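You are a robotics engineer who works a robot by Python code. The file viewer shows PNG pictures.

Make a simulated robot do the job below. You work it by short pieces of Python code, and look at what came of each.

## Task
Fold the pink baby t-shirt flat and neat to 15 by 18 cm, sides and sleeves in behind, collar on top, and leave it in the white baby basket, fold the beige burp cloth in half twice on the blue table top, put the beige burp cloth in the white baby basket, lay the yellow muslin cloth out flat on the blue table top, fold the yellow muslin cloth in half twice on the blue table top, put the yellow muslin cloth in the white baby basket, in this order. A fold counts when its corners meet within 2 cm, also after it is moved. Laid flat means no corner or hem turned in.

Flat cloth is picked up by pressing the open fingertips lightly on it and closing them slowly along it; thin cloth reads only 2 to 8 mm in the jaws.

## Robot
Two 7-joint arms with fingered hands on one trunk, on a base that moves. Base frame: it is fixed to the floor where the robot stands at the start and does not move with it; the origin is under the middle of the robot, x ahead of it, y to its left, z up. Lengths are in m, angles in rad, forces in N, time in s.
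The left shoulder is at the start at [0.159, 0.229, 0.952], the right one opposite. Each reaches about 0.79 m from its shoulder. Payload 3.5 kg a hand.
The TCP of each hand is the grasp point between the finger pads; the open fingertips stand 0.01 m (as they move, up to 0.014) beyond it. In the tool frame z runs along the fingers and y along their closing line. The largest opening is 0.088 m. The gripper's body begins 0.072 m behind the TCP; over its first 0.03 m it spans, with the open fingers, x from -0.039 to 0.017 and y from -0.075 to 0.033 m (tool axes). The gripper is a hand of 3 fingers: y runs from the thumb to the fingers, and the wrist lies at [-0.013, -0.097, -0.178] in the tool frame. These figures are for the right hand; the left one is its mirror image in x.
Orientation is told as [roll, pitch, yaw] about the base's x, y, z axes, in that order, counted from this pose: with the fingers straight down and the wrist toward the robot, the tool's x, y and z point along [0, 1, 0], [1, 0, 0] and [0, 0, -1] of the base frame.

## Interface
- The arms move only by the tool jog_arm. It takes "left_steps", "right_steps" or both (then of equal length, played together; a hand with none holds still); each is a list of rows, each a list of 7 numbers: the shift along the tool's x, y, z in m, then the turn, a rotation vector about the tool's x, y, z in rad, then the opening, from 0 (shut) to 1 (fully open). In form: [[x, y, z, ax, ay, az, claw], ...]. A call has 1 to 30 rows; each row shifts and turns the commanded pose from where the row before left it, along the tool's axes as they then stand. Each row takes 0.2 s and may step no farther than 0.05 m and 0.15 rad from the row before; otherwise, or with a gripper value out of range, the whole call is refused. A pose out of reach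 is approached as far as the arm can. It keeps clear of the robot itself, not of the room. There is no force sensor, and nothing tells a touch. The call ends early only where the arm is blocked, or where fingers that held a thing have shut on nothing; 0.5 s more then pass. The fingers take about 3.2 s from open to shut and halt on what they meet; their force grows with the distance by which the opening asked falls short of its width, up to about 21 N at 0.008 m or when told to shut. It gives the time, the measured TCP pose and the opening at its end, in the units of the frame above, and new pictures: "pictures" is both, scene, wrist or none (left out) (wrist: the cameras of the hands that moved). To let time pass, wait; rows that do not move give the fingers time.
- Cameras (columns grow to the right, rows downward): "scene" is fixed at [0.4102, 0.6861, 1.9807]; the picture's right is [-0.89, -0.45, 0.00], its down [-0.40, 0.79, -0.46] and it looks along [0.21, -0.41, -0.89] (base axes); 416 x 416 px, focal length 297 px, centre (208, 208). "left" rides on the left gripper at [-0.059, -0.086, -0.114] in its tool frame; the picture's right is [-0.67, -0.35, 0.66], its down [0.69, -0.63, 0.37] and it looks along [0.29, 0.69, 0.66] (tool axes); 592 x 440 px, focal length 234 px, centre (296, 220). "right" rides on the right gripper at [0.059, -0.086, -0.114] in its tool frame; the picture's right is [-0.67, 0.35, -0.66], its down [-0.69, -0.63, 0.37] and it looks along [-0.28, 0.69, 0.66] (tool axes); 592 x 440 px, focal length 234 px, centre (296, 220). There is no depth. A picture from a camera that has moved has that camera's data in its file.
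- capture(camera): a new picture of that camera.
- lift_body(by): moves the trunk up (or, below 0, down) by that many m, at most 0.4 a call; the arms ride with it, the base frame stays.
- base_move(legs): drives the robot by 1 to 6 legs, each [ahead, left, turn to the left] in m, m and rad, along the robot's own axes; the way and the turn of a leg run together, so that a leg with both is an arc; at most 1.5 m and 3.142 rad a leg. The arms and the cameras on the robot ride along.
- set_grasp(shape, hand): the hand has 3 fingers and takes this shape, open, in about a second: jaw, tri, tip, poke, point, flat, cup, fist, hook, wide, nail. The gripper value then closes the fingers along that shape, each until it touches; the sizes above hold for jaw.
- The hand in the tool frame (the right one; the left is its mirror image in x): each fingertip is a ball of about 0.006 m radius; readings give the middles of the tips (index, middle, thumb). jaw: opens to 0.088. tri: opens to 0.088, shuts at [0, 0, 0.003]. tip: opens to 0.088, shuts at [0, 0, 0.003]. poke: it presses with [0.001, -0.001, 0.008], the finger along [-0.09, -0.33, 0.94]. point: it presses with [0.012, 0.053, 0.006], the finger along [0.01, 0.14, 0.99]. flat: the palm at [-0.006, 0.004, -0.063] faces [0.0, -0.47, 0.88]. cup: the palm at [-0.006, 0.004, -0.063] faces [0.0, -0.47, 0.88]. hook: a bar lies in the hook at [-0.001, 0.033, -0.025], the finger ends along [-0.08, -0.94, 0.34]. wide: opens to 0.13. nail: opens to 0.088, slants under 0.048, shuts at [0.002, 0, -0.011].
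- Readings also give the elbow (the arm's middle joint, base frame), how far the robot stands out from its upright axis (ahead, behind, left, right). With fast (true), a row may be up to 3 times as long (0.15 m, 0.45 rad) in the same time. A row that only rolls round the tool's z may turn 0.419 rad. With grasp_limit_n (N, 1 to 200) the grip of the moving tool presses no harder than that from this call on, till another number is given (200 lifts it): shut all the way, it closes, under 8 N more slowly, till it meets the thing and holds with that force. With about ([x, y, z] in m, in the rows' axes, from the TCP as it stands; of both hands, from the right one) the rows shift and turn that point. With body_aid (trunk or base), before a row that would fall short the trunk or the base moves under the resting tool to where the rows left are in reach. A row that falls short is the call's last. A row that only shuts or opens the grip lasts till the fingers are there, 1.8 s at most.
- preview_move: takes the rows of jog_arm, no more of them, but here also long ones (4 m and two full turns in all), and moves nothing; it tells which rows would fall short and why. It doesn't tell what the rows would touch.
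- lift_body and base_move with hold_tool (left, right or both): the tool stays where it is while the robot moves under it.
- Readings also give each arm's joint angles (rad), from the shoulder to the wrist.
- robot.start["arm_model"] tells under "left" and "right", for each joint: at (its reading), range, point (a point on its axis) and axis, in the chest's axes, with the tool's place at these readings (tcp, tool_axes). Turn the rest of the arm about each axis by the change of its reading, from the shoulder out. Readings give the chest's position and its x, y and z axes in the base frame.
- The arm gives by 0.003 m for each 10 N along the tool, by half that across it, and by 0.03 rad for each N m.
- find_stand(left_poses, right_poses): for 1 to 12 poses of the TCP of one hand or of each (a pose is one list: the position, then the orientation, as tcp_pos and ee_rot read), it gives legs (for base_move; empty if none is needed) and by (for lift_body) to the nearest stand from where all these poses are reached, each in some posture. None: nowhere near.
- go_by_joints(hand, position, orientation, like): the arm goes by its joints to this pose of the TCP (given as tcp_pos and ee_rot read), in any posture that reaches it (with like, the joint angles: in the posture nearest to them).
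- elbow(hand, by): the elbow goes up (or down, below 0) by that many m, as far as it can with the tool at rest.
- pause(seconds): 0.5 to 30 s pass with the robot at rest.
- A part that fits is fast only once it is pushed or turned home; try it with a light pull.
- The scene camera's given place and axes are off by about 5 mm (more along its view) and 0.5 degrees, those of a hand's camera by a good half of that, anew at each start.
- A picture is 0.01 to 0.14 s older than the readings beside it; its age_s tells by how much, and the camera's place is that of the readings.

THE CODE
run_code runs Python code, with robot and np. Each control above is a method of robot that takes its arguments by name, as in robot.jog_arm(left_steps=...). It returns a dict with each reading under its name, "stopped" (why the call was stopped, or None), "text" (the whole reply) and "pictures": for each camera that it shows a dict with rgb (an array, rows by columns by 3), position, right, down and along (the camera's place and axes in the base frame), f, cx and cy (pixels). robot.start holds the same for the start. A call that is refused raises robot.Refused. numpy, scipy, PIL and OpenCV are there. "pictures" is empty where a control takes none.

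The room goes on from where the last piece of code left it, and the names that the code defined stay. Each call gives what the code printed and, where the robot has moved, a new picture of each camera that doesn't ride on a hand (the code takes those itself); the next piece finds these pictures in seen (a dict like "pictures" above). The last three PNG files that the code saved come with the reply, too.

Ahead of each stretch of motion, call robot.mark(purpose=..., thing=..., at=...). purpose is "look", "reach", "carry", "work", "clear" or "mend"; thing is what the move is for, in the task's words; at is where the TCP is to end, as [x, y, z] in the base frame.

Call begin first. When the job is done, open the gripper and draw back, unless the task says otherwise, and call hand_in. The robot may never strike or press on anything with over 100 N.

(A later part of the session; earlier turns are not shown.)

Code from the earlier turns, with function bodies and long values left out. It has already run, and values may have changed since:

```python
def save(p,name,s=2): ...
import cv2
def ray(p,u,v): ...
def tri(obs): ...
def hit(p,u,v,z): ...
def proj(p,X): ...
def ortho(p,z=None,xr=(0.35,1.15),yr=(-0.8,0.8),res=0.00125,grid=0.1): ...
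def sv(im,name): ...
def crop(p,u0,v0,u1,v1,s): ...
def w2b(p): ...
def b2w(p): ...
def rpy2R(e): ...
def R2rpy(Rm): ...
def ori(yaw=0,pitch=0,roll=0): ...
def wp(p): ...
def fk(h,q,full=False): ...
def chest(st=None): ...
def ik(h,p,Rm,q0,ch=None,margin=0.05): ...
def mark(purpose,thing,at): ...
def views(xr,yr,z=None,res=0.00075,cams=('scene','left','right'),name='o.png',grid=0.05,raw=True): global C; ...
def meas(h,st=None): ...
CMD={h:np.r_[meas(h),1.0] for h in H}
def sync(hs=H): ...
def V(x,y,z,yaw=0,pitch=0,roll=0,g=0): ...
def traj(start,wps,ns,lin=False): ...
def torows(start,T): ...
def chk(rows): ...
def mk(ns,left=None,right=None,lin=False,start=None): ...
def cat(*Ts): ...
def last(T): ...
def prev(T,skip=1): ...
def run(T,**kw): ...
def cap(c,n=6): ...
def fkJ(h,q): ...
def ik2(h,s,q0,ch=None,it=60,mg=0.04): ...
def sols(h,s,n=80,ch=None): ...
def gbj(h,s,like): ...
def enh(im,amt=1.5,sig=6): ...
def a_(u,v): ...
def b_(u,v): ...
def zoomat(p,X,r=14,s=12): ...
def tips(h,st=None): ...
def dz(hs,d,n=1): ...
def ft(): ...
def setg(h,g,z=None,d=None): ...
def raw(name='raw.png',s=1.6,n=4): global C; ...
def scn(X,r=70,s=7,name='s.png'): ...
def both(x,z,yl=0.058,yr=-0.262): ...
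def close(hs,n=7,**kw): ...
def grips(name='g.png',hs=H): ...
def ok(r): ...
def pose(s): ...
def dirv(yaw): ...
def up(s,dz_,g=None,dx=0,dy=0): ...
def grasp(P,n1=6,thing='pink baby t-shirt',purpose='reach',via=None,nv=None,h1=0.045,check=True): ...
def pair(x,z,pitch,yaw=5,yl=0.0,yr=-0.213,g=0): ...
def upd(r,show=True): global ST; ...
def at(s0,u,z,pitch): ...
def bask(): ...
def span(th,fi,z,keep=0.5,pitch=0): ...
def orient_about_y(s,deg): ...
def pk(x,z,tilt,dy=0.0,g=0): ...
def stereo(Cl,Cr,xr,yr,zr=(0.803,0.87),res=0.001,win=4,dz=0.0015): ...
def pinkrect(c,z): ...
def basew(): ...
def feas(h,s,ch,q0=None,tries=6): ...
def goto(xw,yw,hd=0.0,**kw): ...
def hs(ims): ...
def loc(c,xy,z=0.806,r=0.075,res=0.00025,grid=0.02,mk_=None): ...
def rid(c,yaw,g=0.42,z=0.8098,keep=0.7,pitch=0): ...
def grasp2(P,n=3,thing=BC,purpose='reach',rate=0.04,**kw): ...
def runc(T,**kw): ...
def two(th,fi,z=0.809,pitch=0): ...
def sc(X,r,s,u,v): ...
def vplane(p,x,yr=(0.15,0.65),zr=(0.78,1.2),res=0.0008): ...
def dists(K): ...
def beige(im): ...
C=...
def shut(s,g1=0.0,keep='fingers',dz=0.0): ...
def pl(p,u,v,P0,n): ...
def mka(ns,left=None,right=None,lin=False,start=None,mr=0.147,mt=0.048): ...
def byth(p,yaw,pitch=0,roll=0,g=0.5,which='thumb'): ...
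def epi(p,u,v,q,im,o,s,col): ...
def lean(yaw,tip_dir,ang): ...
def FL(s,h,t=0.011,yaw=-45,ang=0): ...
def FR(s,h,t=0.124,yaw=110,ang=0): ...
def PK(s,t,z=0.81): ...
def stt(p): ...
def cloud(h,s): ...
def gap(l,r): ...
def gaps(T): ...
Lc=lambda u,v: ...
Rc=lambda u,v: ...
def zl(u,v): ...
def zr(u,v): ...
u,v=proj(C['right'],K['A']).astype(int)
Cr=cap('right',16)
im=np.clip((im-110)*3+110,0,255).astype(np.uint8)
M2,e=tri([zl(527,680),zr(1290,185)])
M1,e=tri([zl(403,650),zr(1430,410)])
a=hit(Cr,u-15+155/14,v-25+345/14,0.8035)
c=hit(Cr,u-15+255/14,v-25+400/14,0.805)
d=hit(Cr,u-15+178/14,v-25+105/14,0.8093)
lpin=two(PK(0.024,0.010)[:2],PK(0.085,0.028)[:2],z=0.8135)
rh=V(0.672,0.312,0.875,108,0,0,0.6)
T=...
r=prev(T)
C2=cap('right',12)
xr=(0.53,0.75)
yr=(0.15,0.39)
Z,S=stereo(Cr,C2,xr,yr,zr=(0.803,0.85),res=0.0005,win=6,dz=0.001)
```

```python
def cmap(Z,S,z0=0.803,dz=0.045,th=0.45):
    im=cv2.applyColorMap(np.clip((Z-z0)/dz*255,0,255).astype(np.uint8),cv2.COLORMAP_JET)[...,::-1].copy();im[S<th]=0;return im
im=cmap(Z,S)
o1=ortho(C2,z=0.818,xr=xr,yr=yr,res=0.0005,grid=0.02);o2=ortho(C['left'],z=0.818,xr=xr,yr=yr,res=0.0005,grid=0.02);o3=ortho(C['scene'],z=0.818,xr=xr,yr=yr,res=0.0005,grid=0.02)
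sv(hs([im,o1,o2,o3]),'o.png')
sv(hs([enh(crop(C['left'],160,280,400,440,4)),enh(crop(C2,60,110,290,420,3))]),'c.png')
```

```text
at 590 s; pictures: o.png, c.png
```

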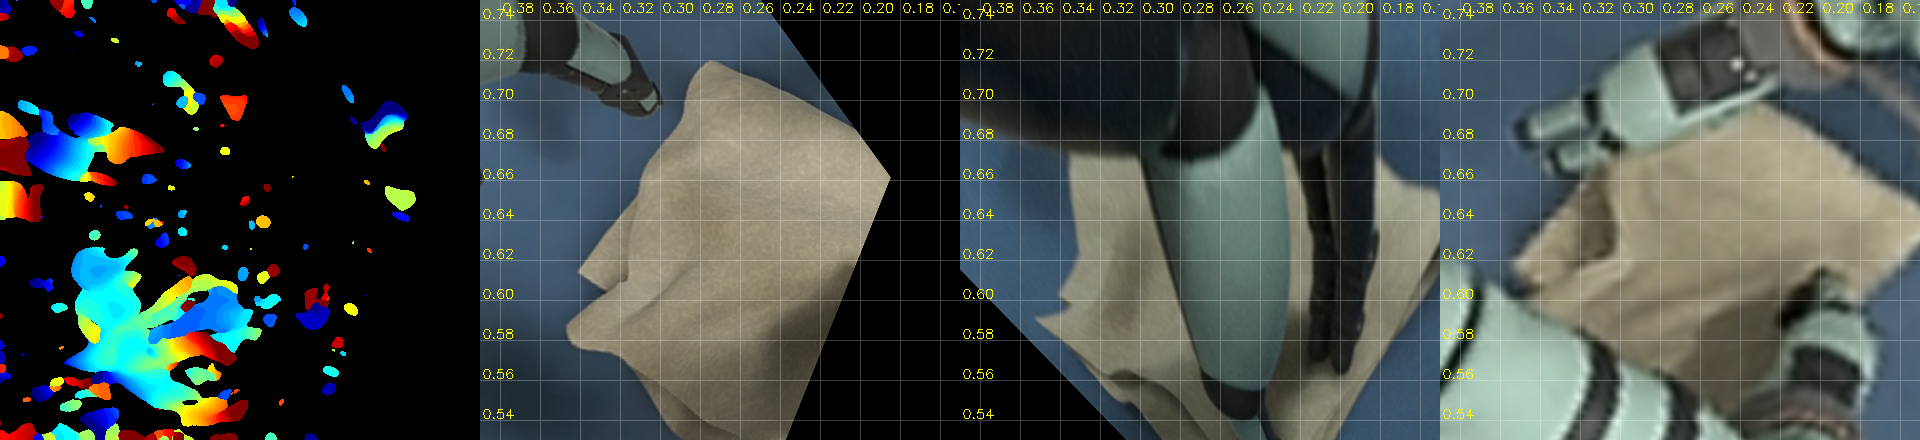

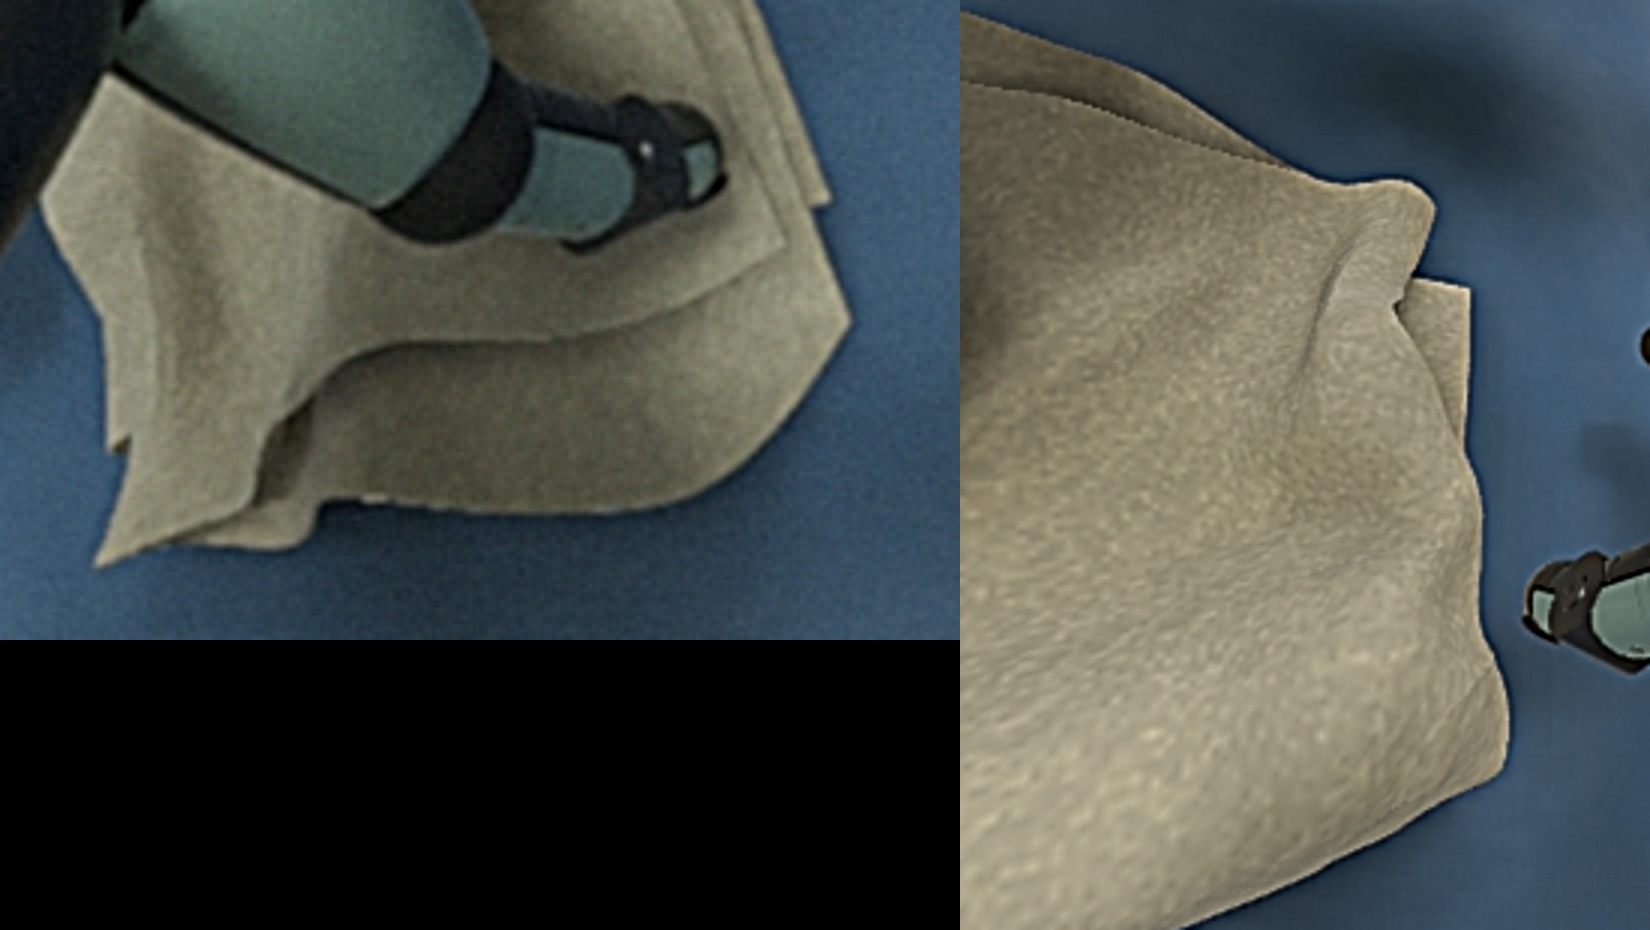

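```python
p0=V(0.632,0.305,0.828,90,8,0,0.55)
p1=V(0.632,0.303,0.828,90,12,0,0.0)
p2=V(0.660,0.311,0.820,75,32,0,0.0)
T=mka([3,3],right=[up(p0,0.032,dx=0.008),p0]);gaps(T)
T2=mka([5,5],right=[p1,p2],start=last(T));gaps(T2);r=prev(cat(T,T2))
if ok(r):
    mark('reach','beige burp cloth',p0[:3]);runc(T);raw();sv(hs([enh(crop(C['left'],130,260,370,440,4)),enh(crop(C['right'],150,170,380,400,4))]),'c.png')
```

```text
min gap 0.008 at row 6
min gap 0.008 at row 0
right n 17 max step (np.float64(0.014), np.float64(0.125))
every row is in reach
right fingertips at the last pose, as now bent (base frame): [[0.616, 0.415, 0.799], [0.631, 0.414, 0.8], [0.614, 0.361, 0.836]]
t=592.1 stopped: None
  left [0.5557 0.2152 0.8127] [ -0.    0.1 -27.7] w 0.0506 elb [0.566 0.533 1.071] q [1.936, 0.244, -1.545, 1.861, 1.356, -1.588, 2.182]
  right [0.6331 0.3046 0.8274] [ 0.   8.  90.1] w 0.0487 elb [ 0.506 -0.001  0.927] q [1.161, 0.768, -0.689, 1.904, 1.97, -1.77, 0.152]
   err right [ 1.1 -0.4 -0.6  0.1  0.   0. ]
at 592 s; pictures: scene, raw.png, c.png
```

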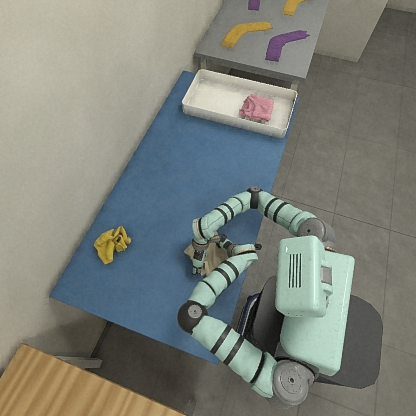

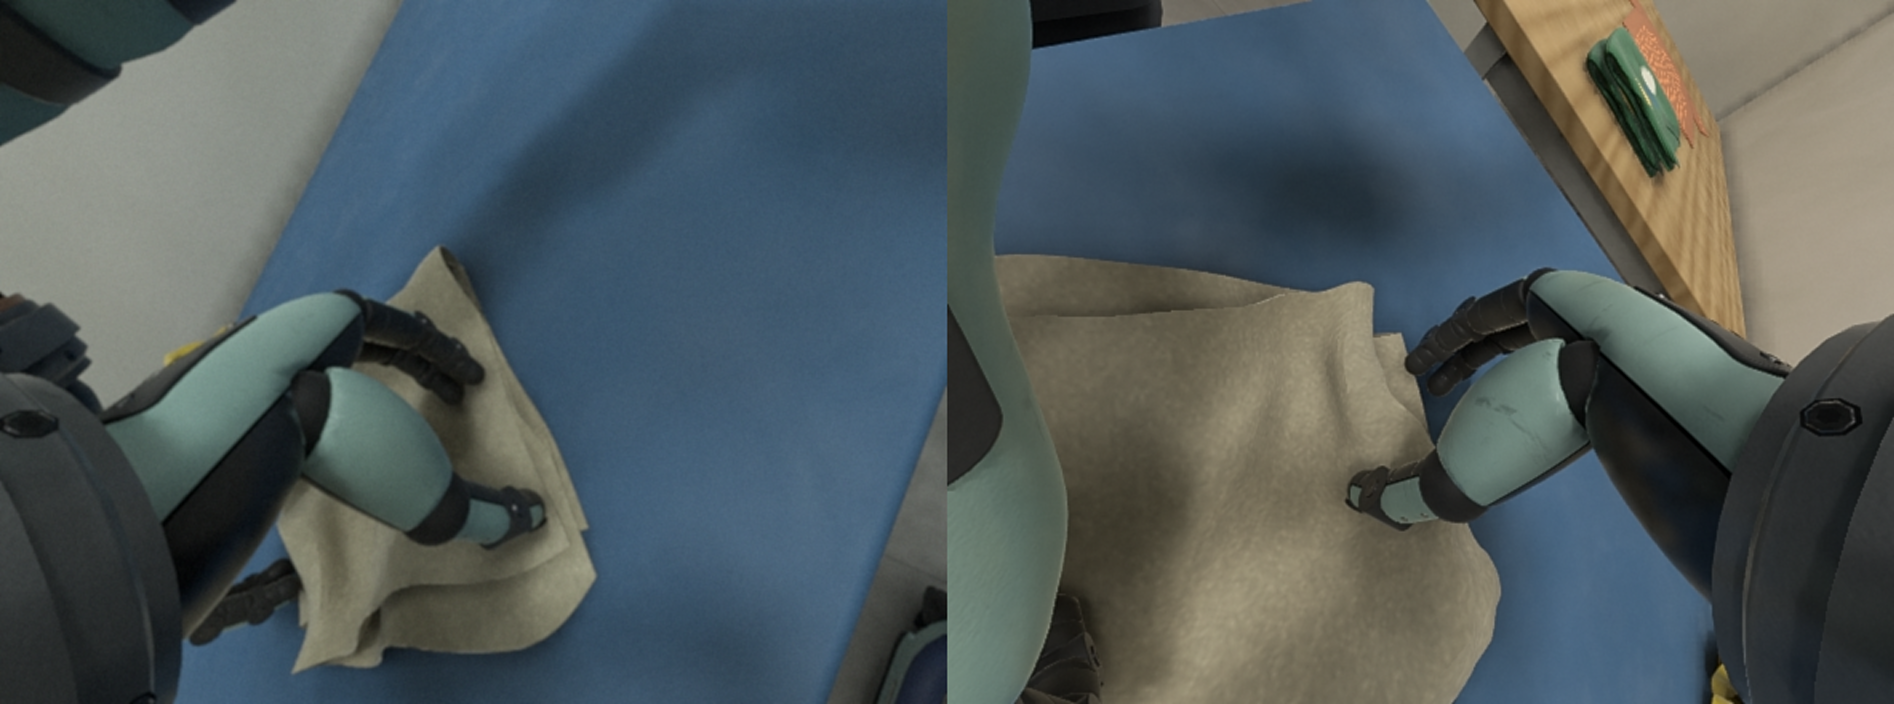

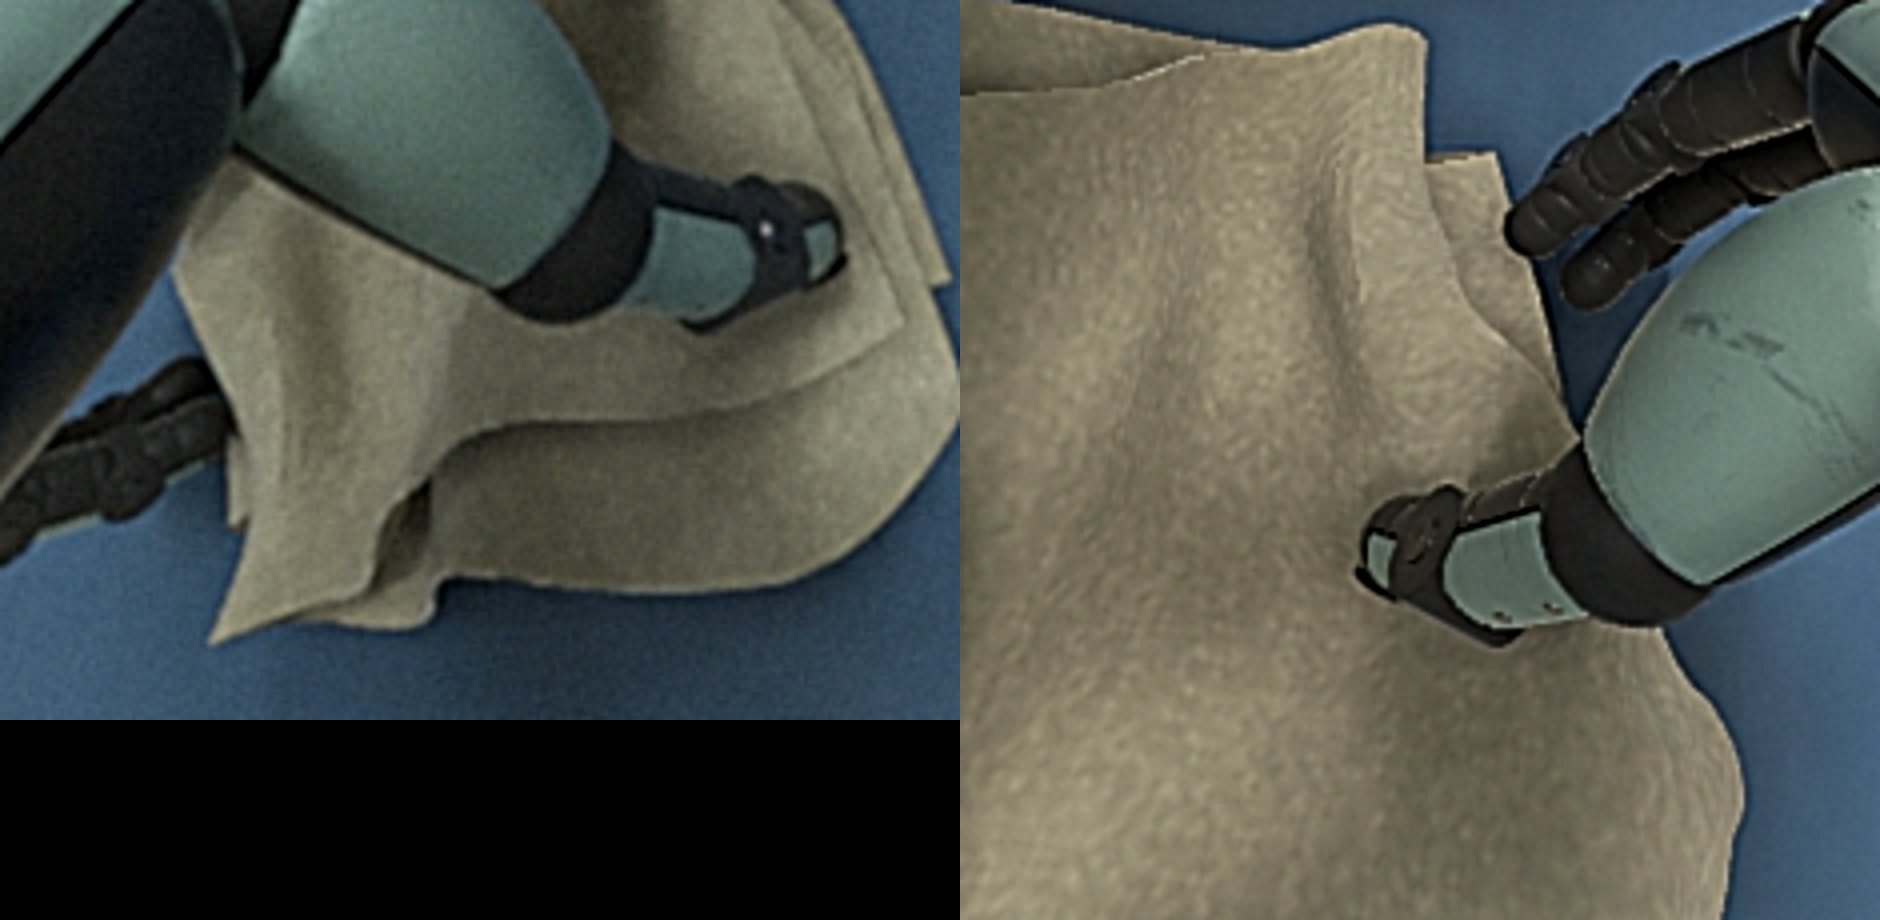

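```python
p1=byth([0.634,0.305,0.8205],90,20,0,0.0,'fingers');print(p1)
T=mka([9,2],right=[p1,p1],lin=True);gaps(T)
mark('work','beige burp cloth',p1[:3]);runc(T);ft();raw();sv(hs([enh(crop(C['left'],130,260,390,440,4)),enh(crop(C['right'],150,170,380,400,4))]),'c.png')
```

```text
[ 0.634   0.3002  0.8249 90.     20.      0.      0.    ]
min gap 0.008 at row 0
t=594.7 stopped: None
  left [0.5554 0.2152 0.8124] [ -0.    0.1 -27.7] w 0.0514 elb [0.565 0.533 1.071] q [1.936, 0.243, -1.546, 1.861, 1.356, -1.588, 2.183]
  right [0.6348 0.3005 0.8246] [ 0.  19.9 89.8] w 0.0044 elb [0.528 0.017 0.958] q [1.312, 0.754, -0.85, 1.861, 2.005, -1.897, 0.298]
   err right [ 0.8  0.2 -0.3 -0.2 -0.1  0. ]
   left [-0.0053  0.0314  0.0031  0.009   0.0318  0.0033  0.0001 -0.0334  0.0026] tipz [0.8092 0.809  0.8099]
   right [ 0.0098  0.0061  0.0015 -0.0089  0.0056  0.0024  0.0004 -0.0007  0.0002] tipz [0.8211 0.8204 0.8246]
at 595 s; pictures: scene, raw.png, c.png
```

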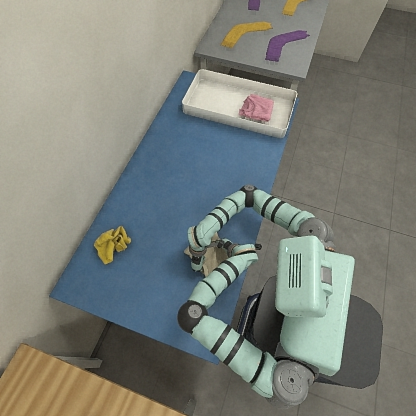

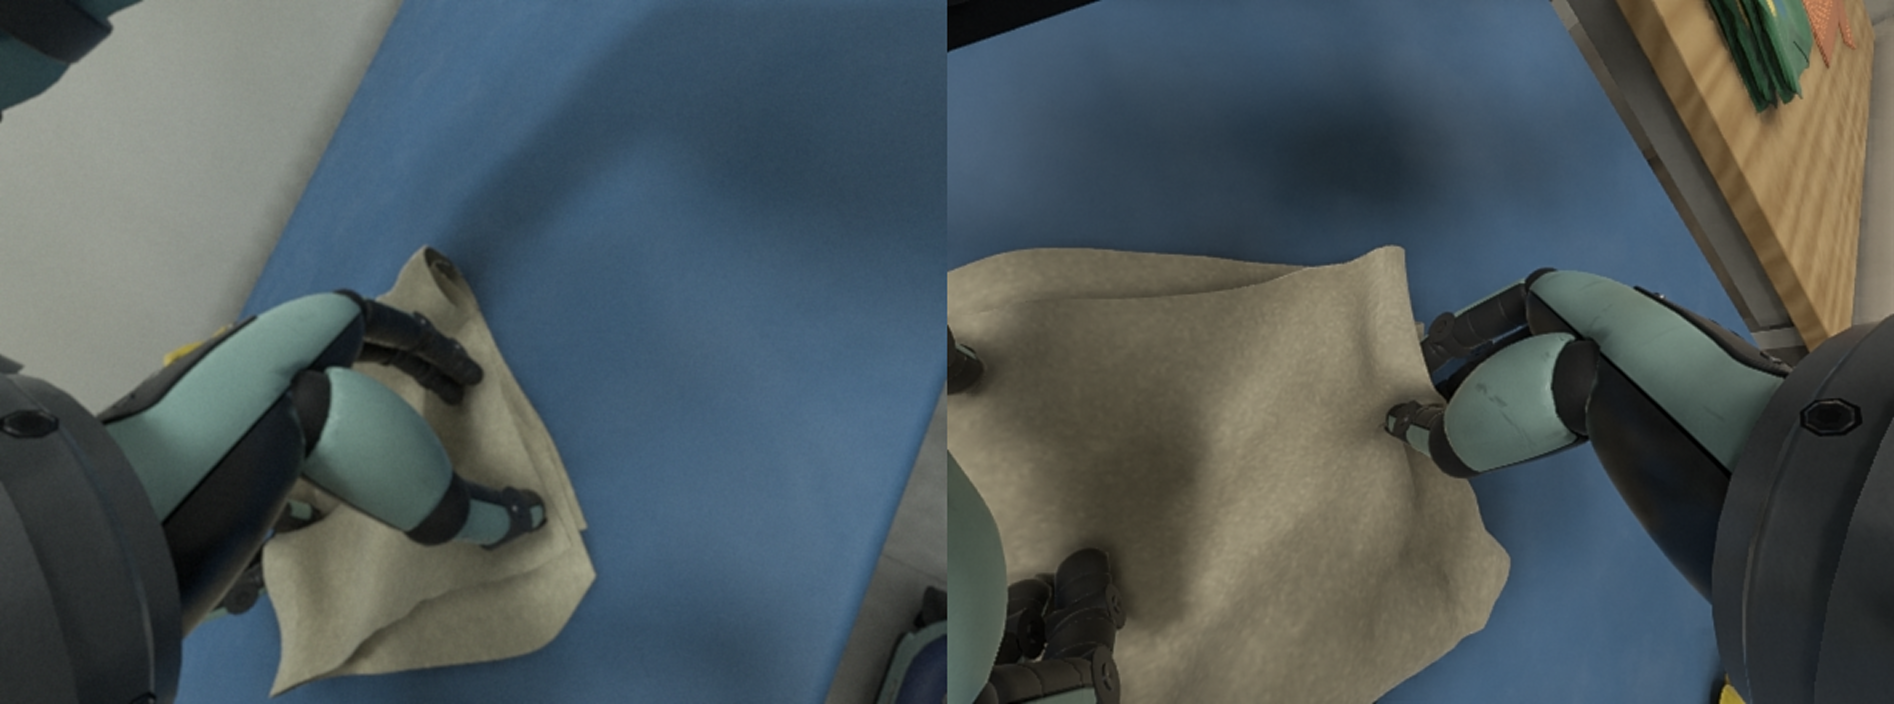

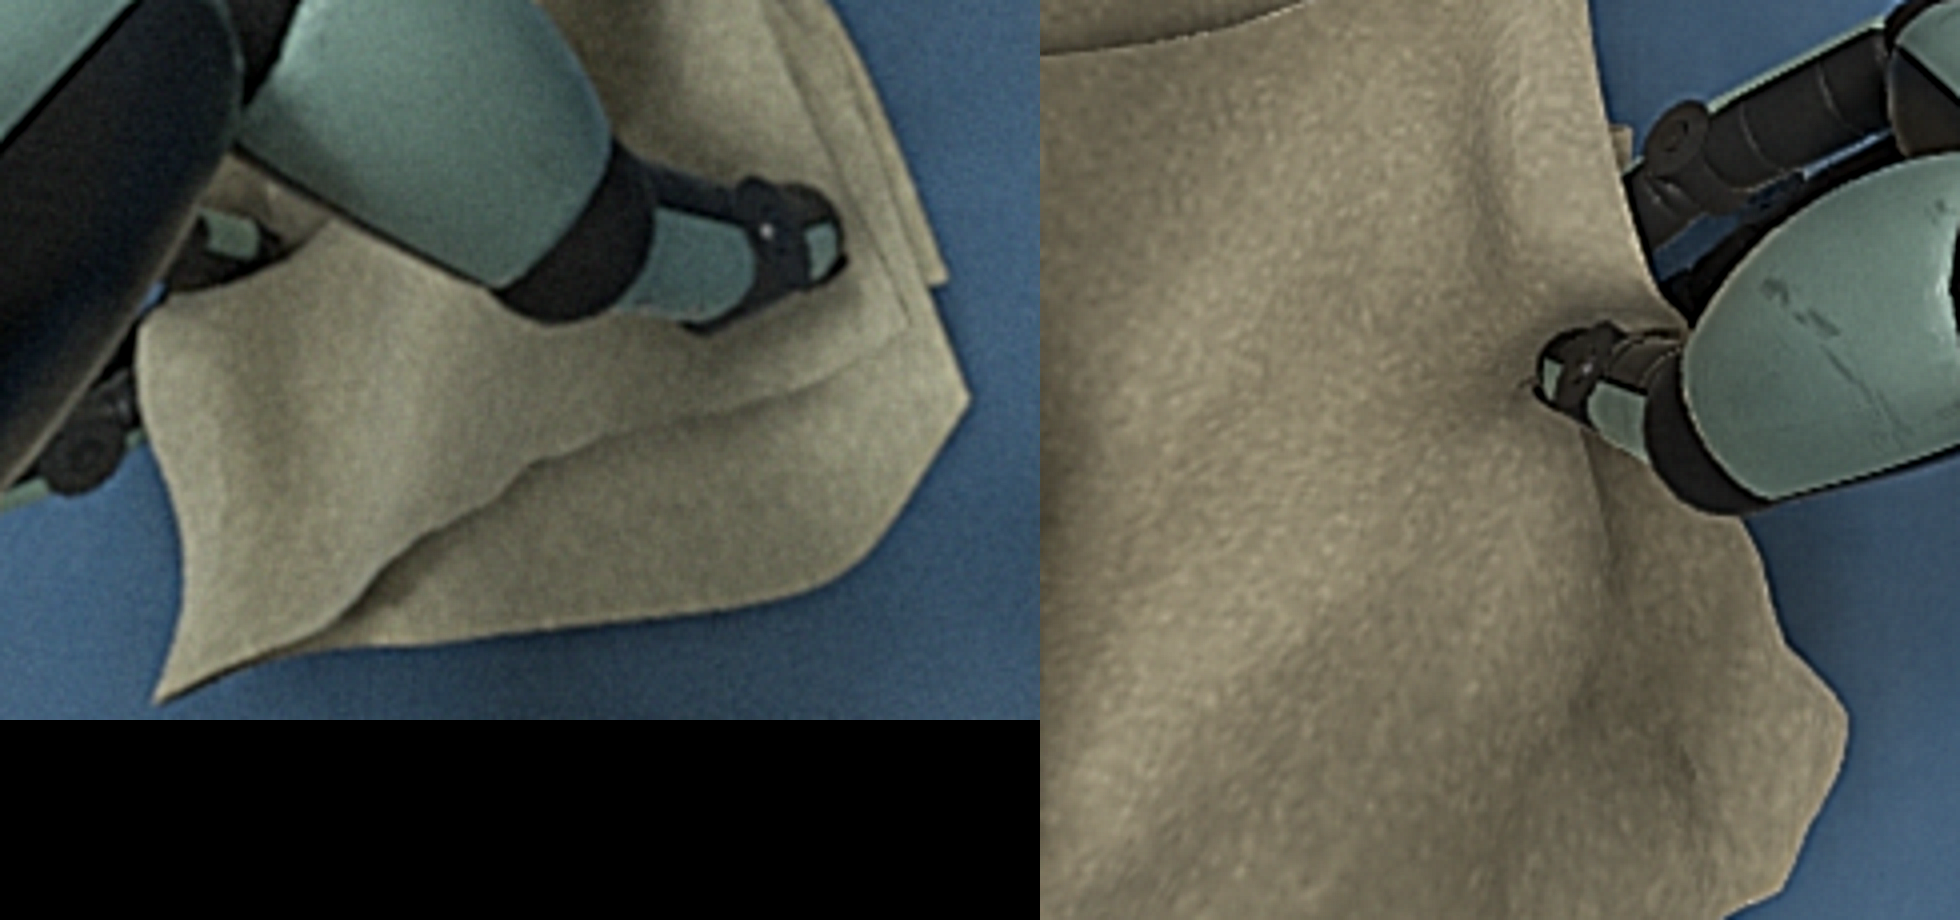

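```python
Lr=lambda u,v:(C['left'],u/1.6,v/1.6)
Rr=lambda u,v:(C['right'],(u-947)/1.6,v/1.6)
M2,e=tri([Lr(271,696),Rr(1400,247)]);print(M2,e,stt(M2))
m1=hit(*Rr(1423,323),0.810);print(m1,stt(m1))
print(hit(*Rr(1510,560),0.815))
sv(hs([loc(c,(0.63,0.28),z=0.82,r=0.12,res=0.0004,grid=0.02) for c in ('scene','left','right')]),'o.png')
```

```text
[0.5847 0.3537 0.8282] [0.0003, 0.0003] (-0.0202, 0.1386)
[0.6185 0.3467 0.81  ] (0.009, 0.157)
[0.7254 0.2884 0.815 ]
at 595 s; pictures: o.png
```

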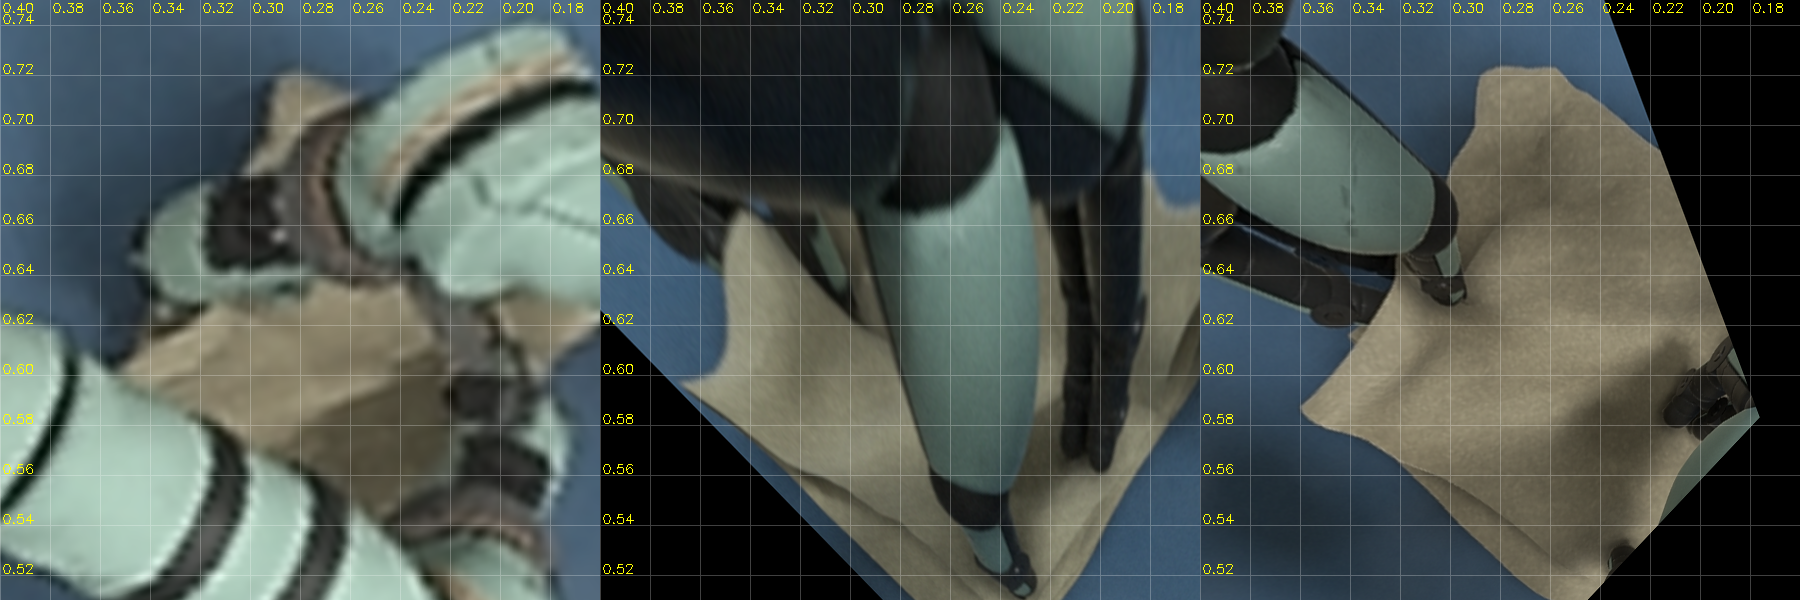

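```python
p2=V(0.660,0.288,0.8245,72,28,0,0)
T=mka([6],right=[p2]);gaps(T);r=prev(T)
if ok(r) and gaps(T)>0.01:
    mark('work','beige burp cloth',p2[:3]);runc(T);ft();raw()
```

```text
min gap 0.012 at row 0
right n 6 max step (np.float64(0.007), np.float64(0.083))
every row is in reach
right fingertips at the last pose, as now bent (base frame): [[0.611, 0.373, 0.82], [0.631, 0.369, 0.82], [0.619, 0.366, 0.825]]
min gap 0.012 at row 0
t=596.6 stopped: None
  left [0.5554 0.2151 0.8127] [ -0.1   0.  -27.7] w 0.0529 elb [0.565 0.533 1.072] q [1.934, 0.243, -1.546, 1.861, 1.353, -1.587, 2.183]
  right [0.6607 0.2875 0.8239] [ 0.1 27.8 72.1] w 0.0006 elb [0.541 0.029 0.982] q [1.414, 0.745, -0.953, 1.737, 1.993, -1.953, 0.583]
   err right [ 0.7 -0.5 -0.6  0.1 -0.2  0.1]
   left [-0.0051  0.0319  0.0033  0.009   0.0318  0.0033  0.0001 -0.0334  0.0026] tipz [0.8094 0.8094 0.8101]
   right [ 0.0074  0.0056  0.0033 -0.009   0.0075  0.0026 -0.001  -0.001   0.0008] tipz [0.8184 0.8181 0.8237]
at 597 s; pictures: scene, raw.png
```

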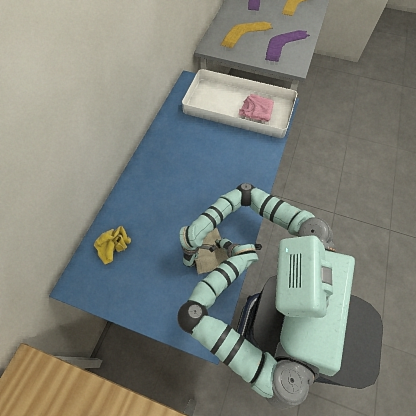

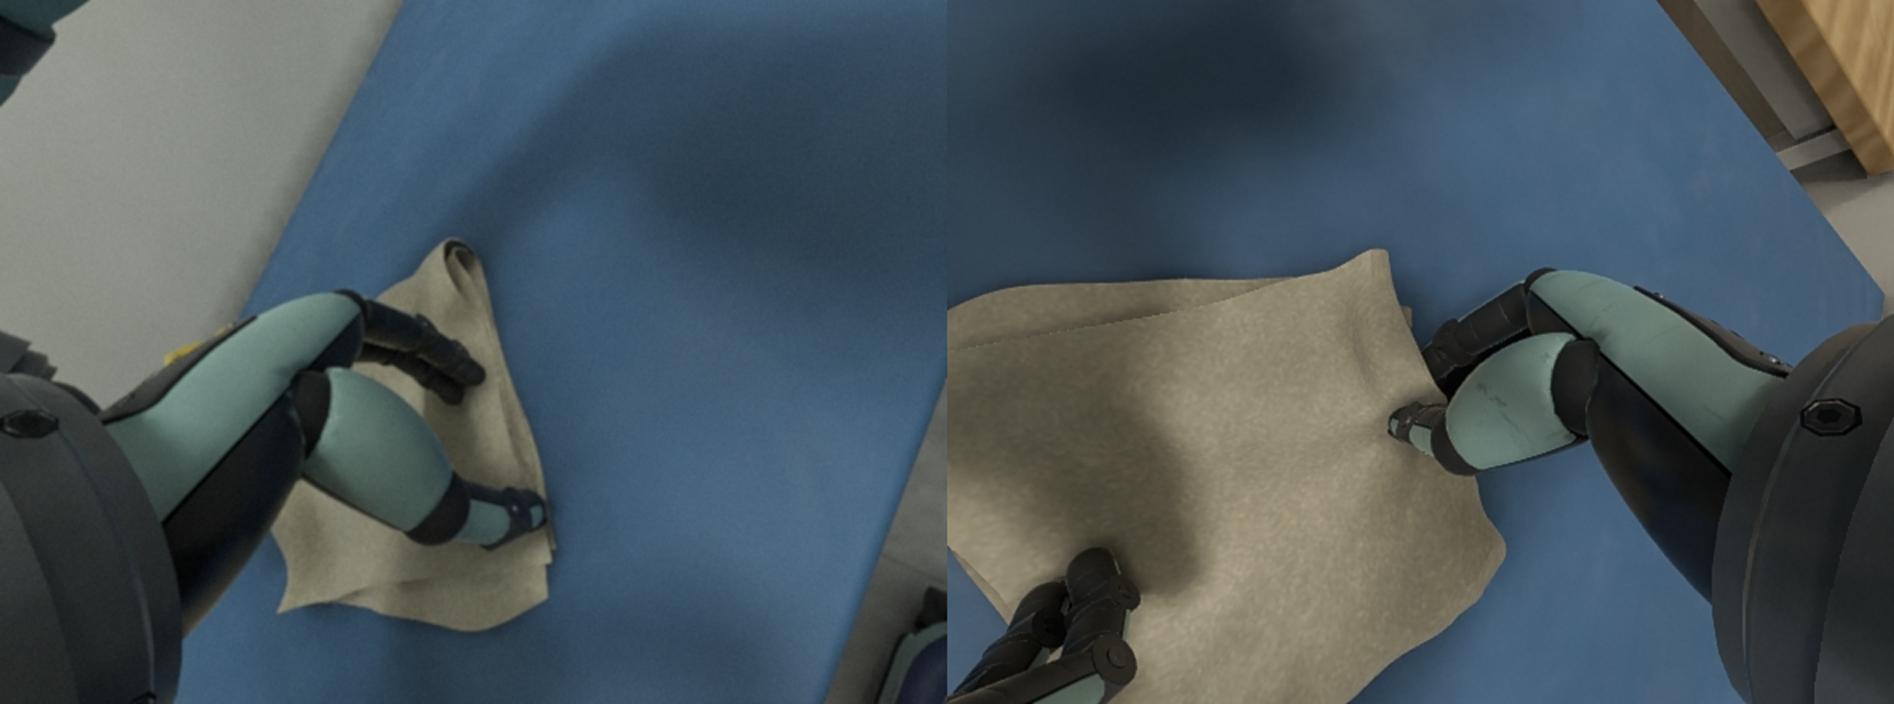

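```python
M2,e=tri([Lr(277,613),Rr(1382,250)]);print(M2,e,stt(M2))
m1=hit(*Rr(1409,307),0.810);print(m1,stt(m1))
print('tip',hit(*Rr(1506,550),0.815))
C['left']=cap('left',12)
sv(hs([enh(crop(C['left'],300,290,380,400,9)),enh(crop(C['right'],220,130,340,260,8))]),'c.png')
sv(hs([loc(c,(0.62,0.26),z=0.808,r=0.14,res=0.0005,grid=0.02) for c in ('scene','left','right')]),'o.png')
```

```text
[0.623  0.3489 0.8193] [0.0008, 0.0008] (0.0107, 0.1617)
[0.6469 0.3354 0.81  ] (0.0372, 0.1686)
tip [0.7397 0.2506 0.815 ]
at 597 s; pictures: c.png, o.png
```

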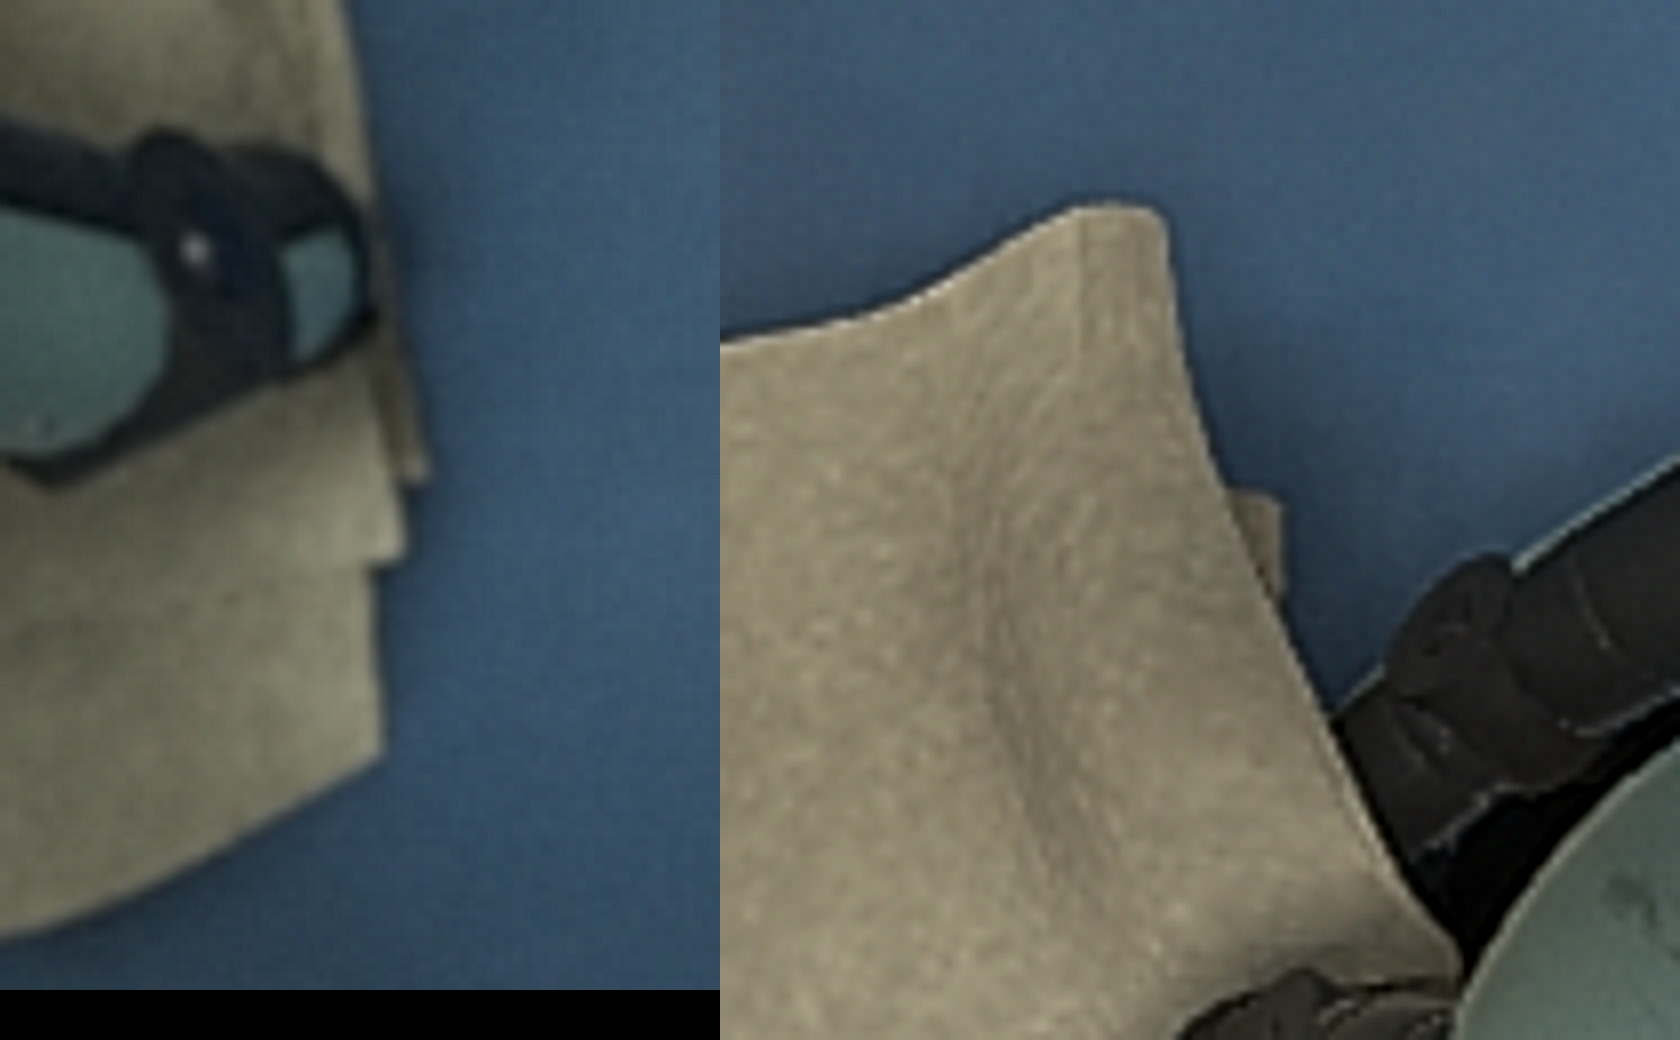

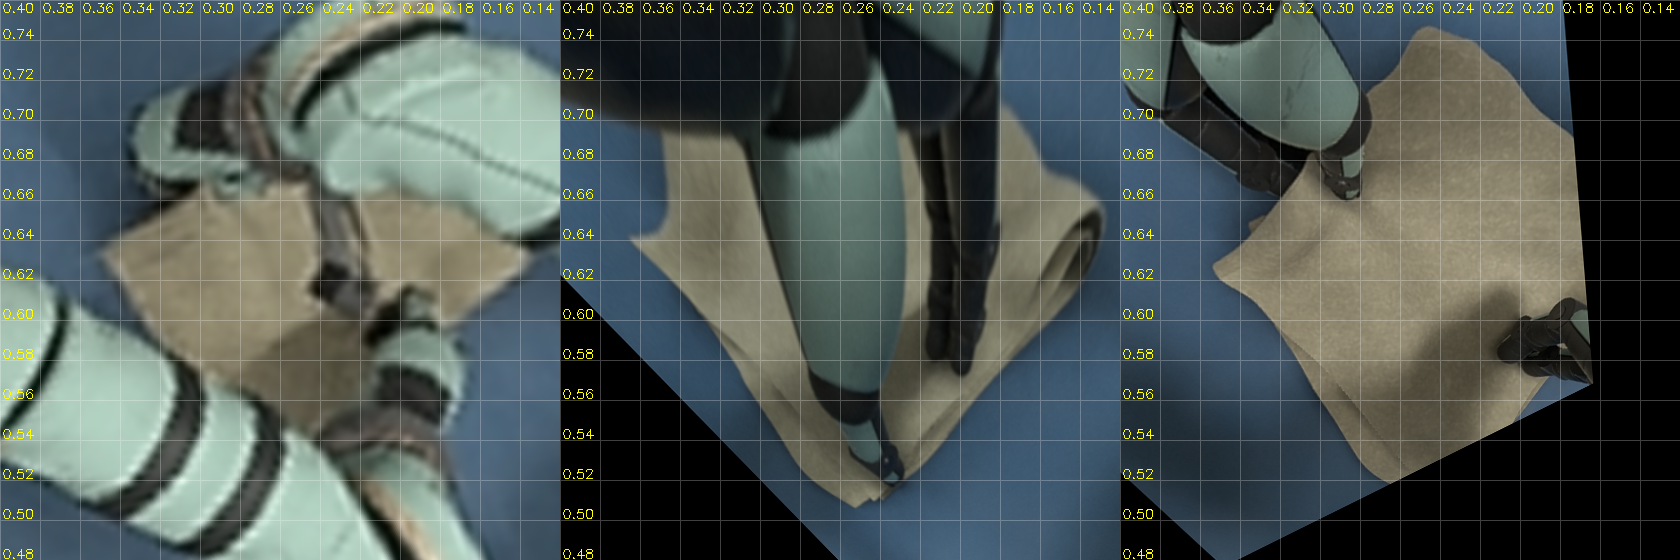

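```python
lp2=two([0.534,0.243],[0.601,0.190],z=0.8112);print(lp2)
r0=CMD['right'].copy()
r1=byth([0.665,0.295,0.8175],68,28,0,0.2,'fingers')
r2=byth([0.669,0.299,0.8085],62,28,0,0.35,'fingers')
r3=byth([0.643,0.3225,0.8085],62,28,0,0.35,'fingers')
L0=CMD['left'].copy()
T=mka([2,3,2,4,3],left=[up(L0,0.009),up(lp2,0.011),lp2,lp2,lp2],right=[r0,r0,r0,r1,r2],lin=True)
T2=mka([6],right=[r3],left=[lp2],start=last(T));g=gaps(cat(T,T2));r=prev(cat(T,T2))
if ok(r) and g>0.008:
    mark('work','beige burp cloth',r2[:3]);runc(T);ft();raw()
```

```text
[  0.5675   0.2165   0.8112 -38.3456   0.       0.       0.8344]
min gap 0.008 at row 19
left n 20 max step (np.float64(0.006), np.float64(0.063))
right n 20 max step (np.float64(0.008), np.float64(0.035))
every row is in reach
left fingertips at the last pose, as now bent (base frame): [[0.562, 0.263, 0.806], [0.568, 0.276, 0.807], [0.509, 0.301, 0.808]]
right fingertips at the last pose, as now bent (base frame): [[0.588, 0.389, 0.815], [0.603, 0.384, 0.815], [0.594, 0.381, 0.821]]
t=599.9 stopped: None
  left [0.5671 0.2159 0.8115] [ -0.1  -0.2 -38.3] w 0.0727 elb [0.571 0.556 1.058] q [1.869, 0.307, -1.518, 1.859, 1.262, -1.433, 1.892]
  right [0.6618 0.2833 0.8203] [ 0.2 28.  62.3] w 0.0307 elb [0.539 0.023 0.985] q [1.417, 0.77, -0.976, 1.74, 1.963, -1.92, 0.73]
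   err left [-0.4 -0.6  0.3  0.  -0.2 -0.1]
   err right [ 1.1 -0.  -0.5  0.3  0.   0.2]
   left [-0.0049  0.0421  0.0034  0.0086  0.0423  0.0029 -0.0008 -0.0439  0.0024] tipz [0.8083 0.8088 0.8089]
   right [ 0.0054  0.0209  0.0034 -0.0086  0.0214  0.0028  0.0007 -0.0218  0.0034] tipz [0.8075 0.8078 0.8275]
at 600 s; pictures: scene, raw.png
```

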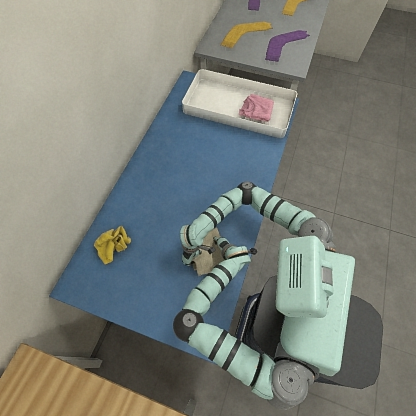

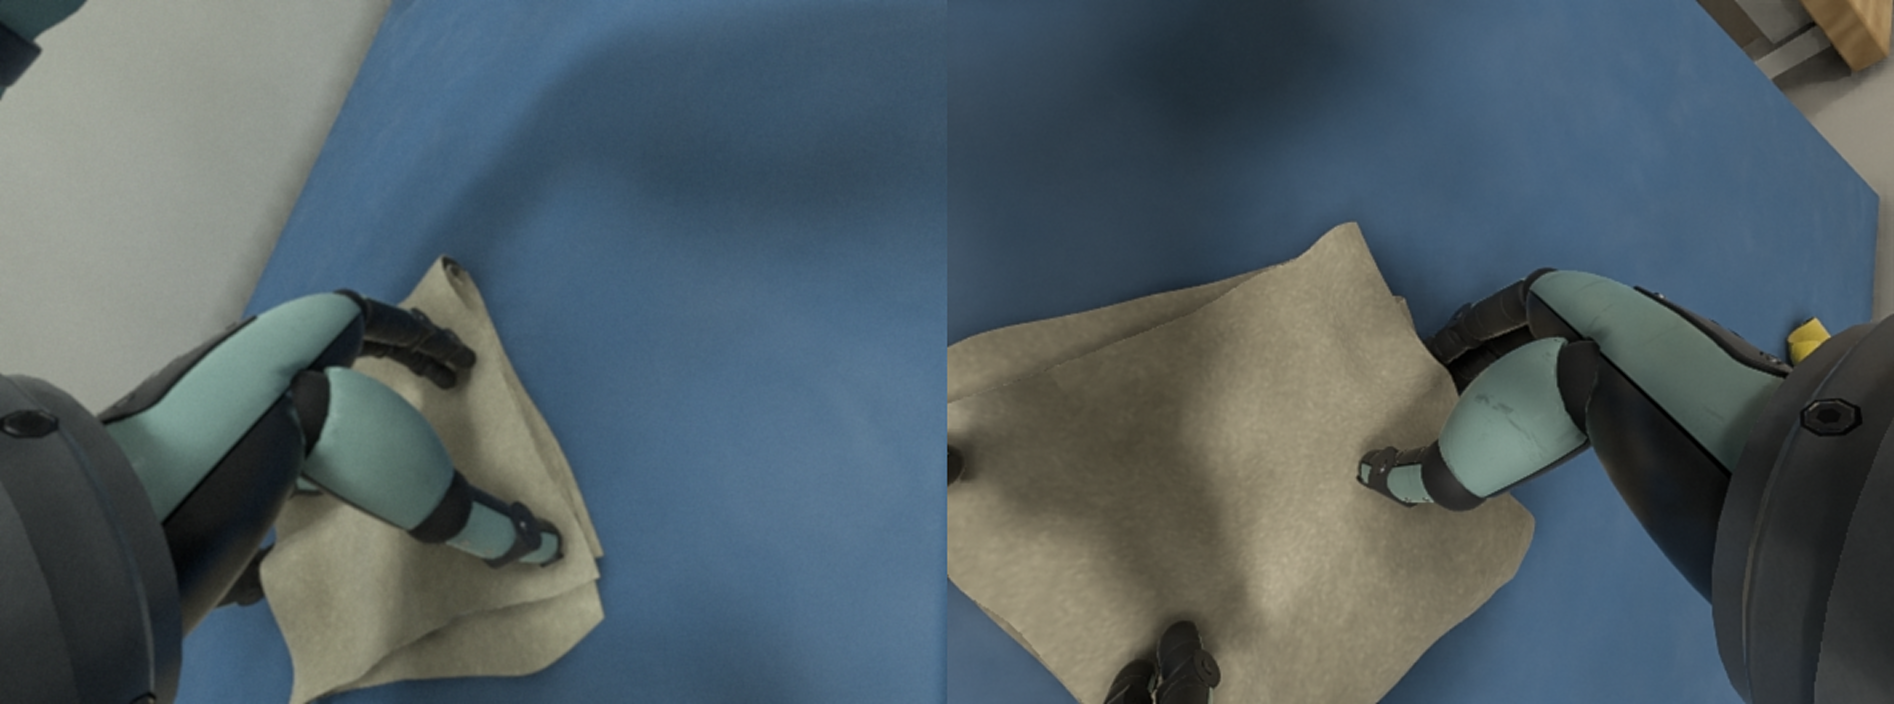

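```python
for rl,yw,pt in [(0,62,28),(6,62,28),(-6,62,28),(0,55,30),(5,55,32)]:
    print(rl,yw,pt,gap(CMD['left'],byth([0.645,0.3205,0.8085],yw,pt,rl,0.35,'fingers')))
r3=byth([0.645,0.3205,0.8088],55,31,4,0.35,'fingers')
T2=mka([7],right=[r3]);g=gaps(T2);r=prev(T2)
if ok(r) and g>0.012:
    mark('work','beige burp cloth',r3[:3]);runc(T2);ft();raw()
```

```text
0 62 28 0.008752062815022988
6 62 28 0.017840655253312094
-6 62 28 0.0008312133322043898
0 55 30 0.01895448792588127
5 55 32 0.03000484578755074
min gap 0.020 at row 0
right n 7 max step (np.float64(0.007), np.float64(0.037))
every row is in reach
right fingertips at the last pose, as now bent (base frame): [[0.597, 0.4, 0.809], [0.609, 0.393, 0.807], [0.584, 0.365, 0.83]]
t=601.8 stopped: None
  left [0.5672 0.2159 0.812 ] [ -0.1   0.  -38.3] w 0.0659 elb [0.571 0.556 1.059] q [1.871, 0.307, -1.517, 1.857, 1.267, -1.433, 1.888]
  right [0.6359 0.3064 0.8217] [ 3.8 31.  54.8] w 0.0309 elb [0.546 0.035 0.997] q [1.48, 0.744, -1.054, 1.759, 2.026, -1.916, 0.976]
   err right [ 0.6 -0.1 -0.3 -0.2 -0.  -0.2]
   left [-0.0042  0.0362  0.0043  0.0091  0.0376  0.0034 -0.0005 -0.0362  0.0035] tipz [0.8077 0.8086 0.8085]
   right [ 0.0048  0.0227  0.0028 -0.0086  0.0214  0.0028  0.0007 -0.0218  0.0034] tipz [0.8079 0.8078 0.8301]
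at 602 s; pictures: scene, raw.png
```

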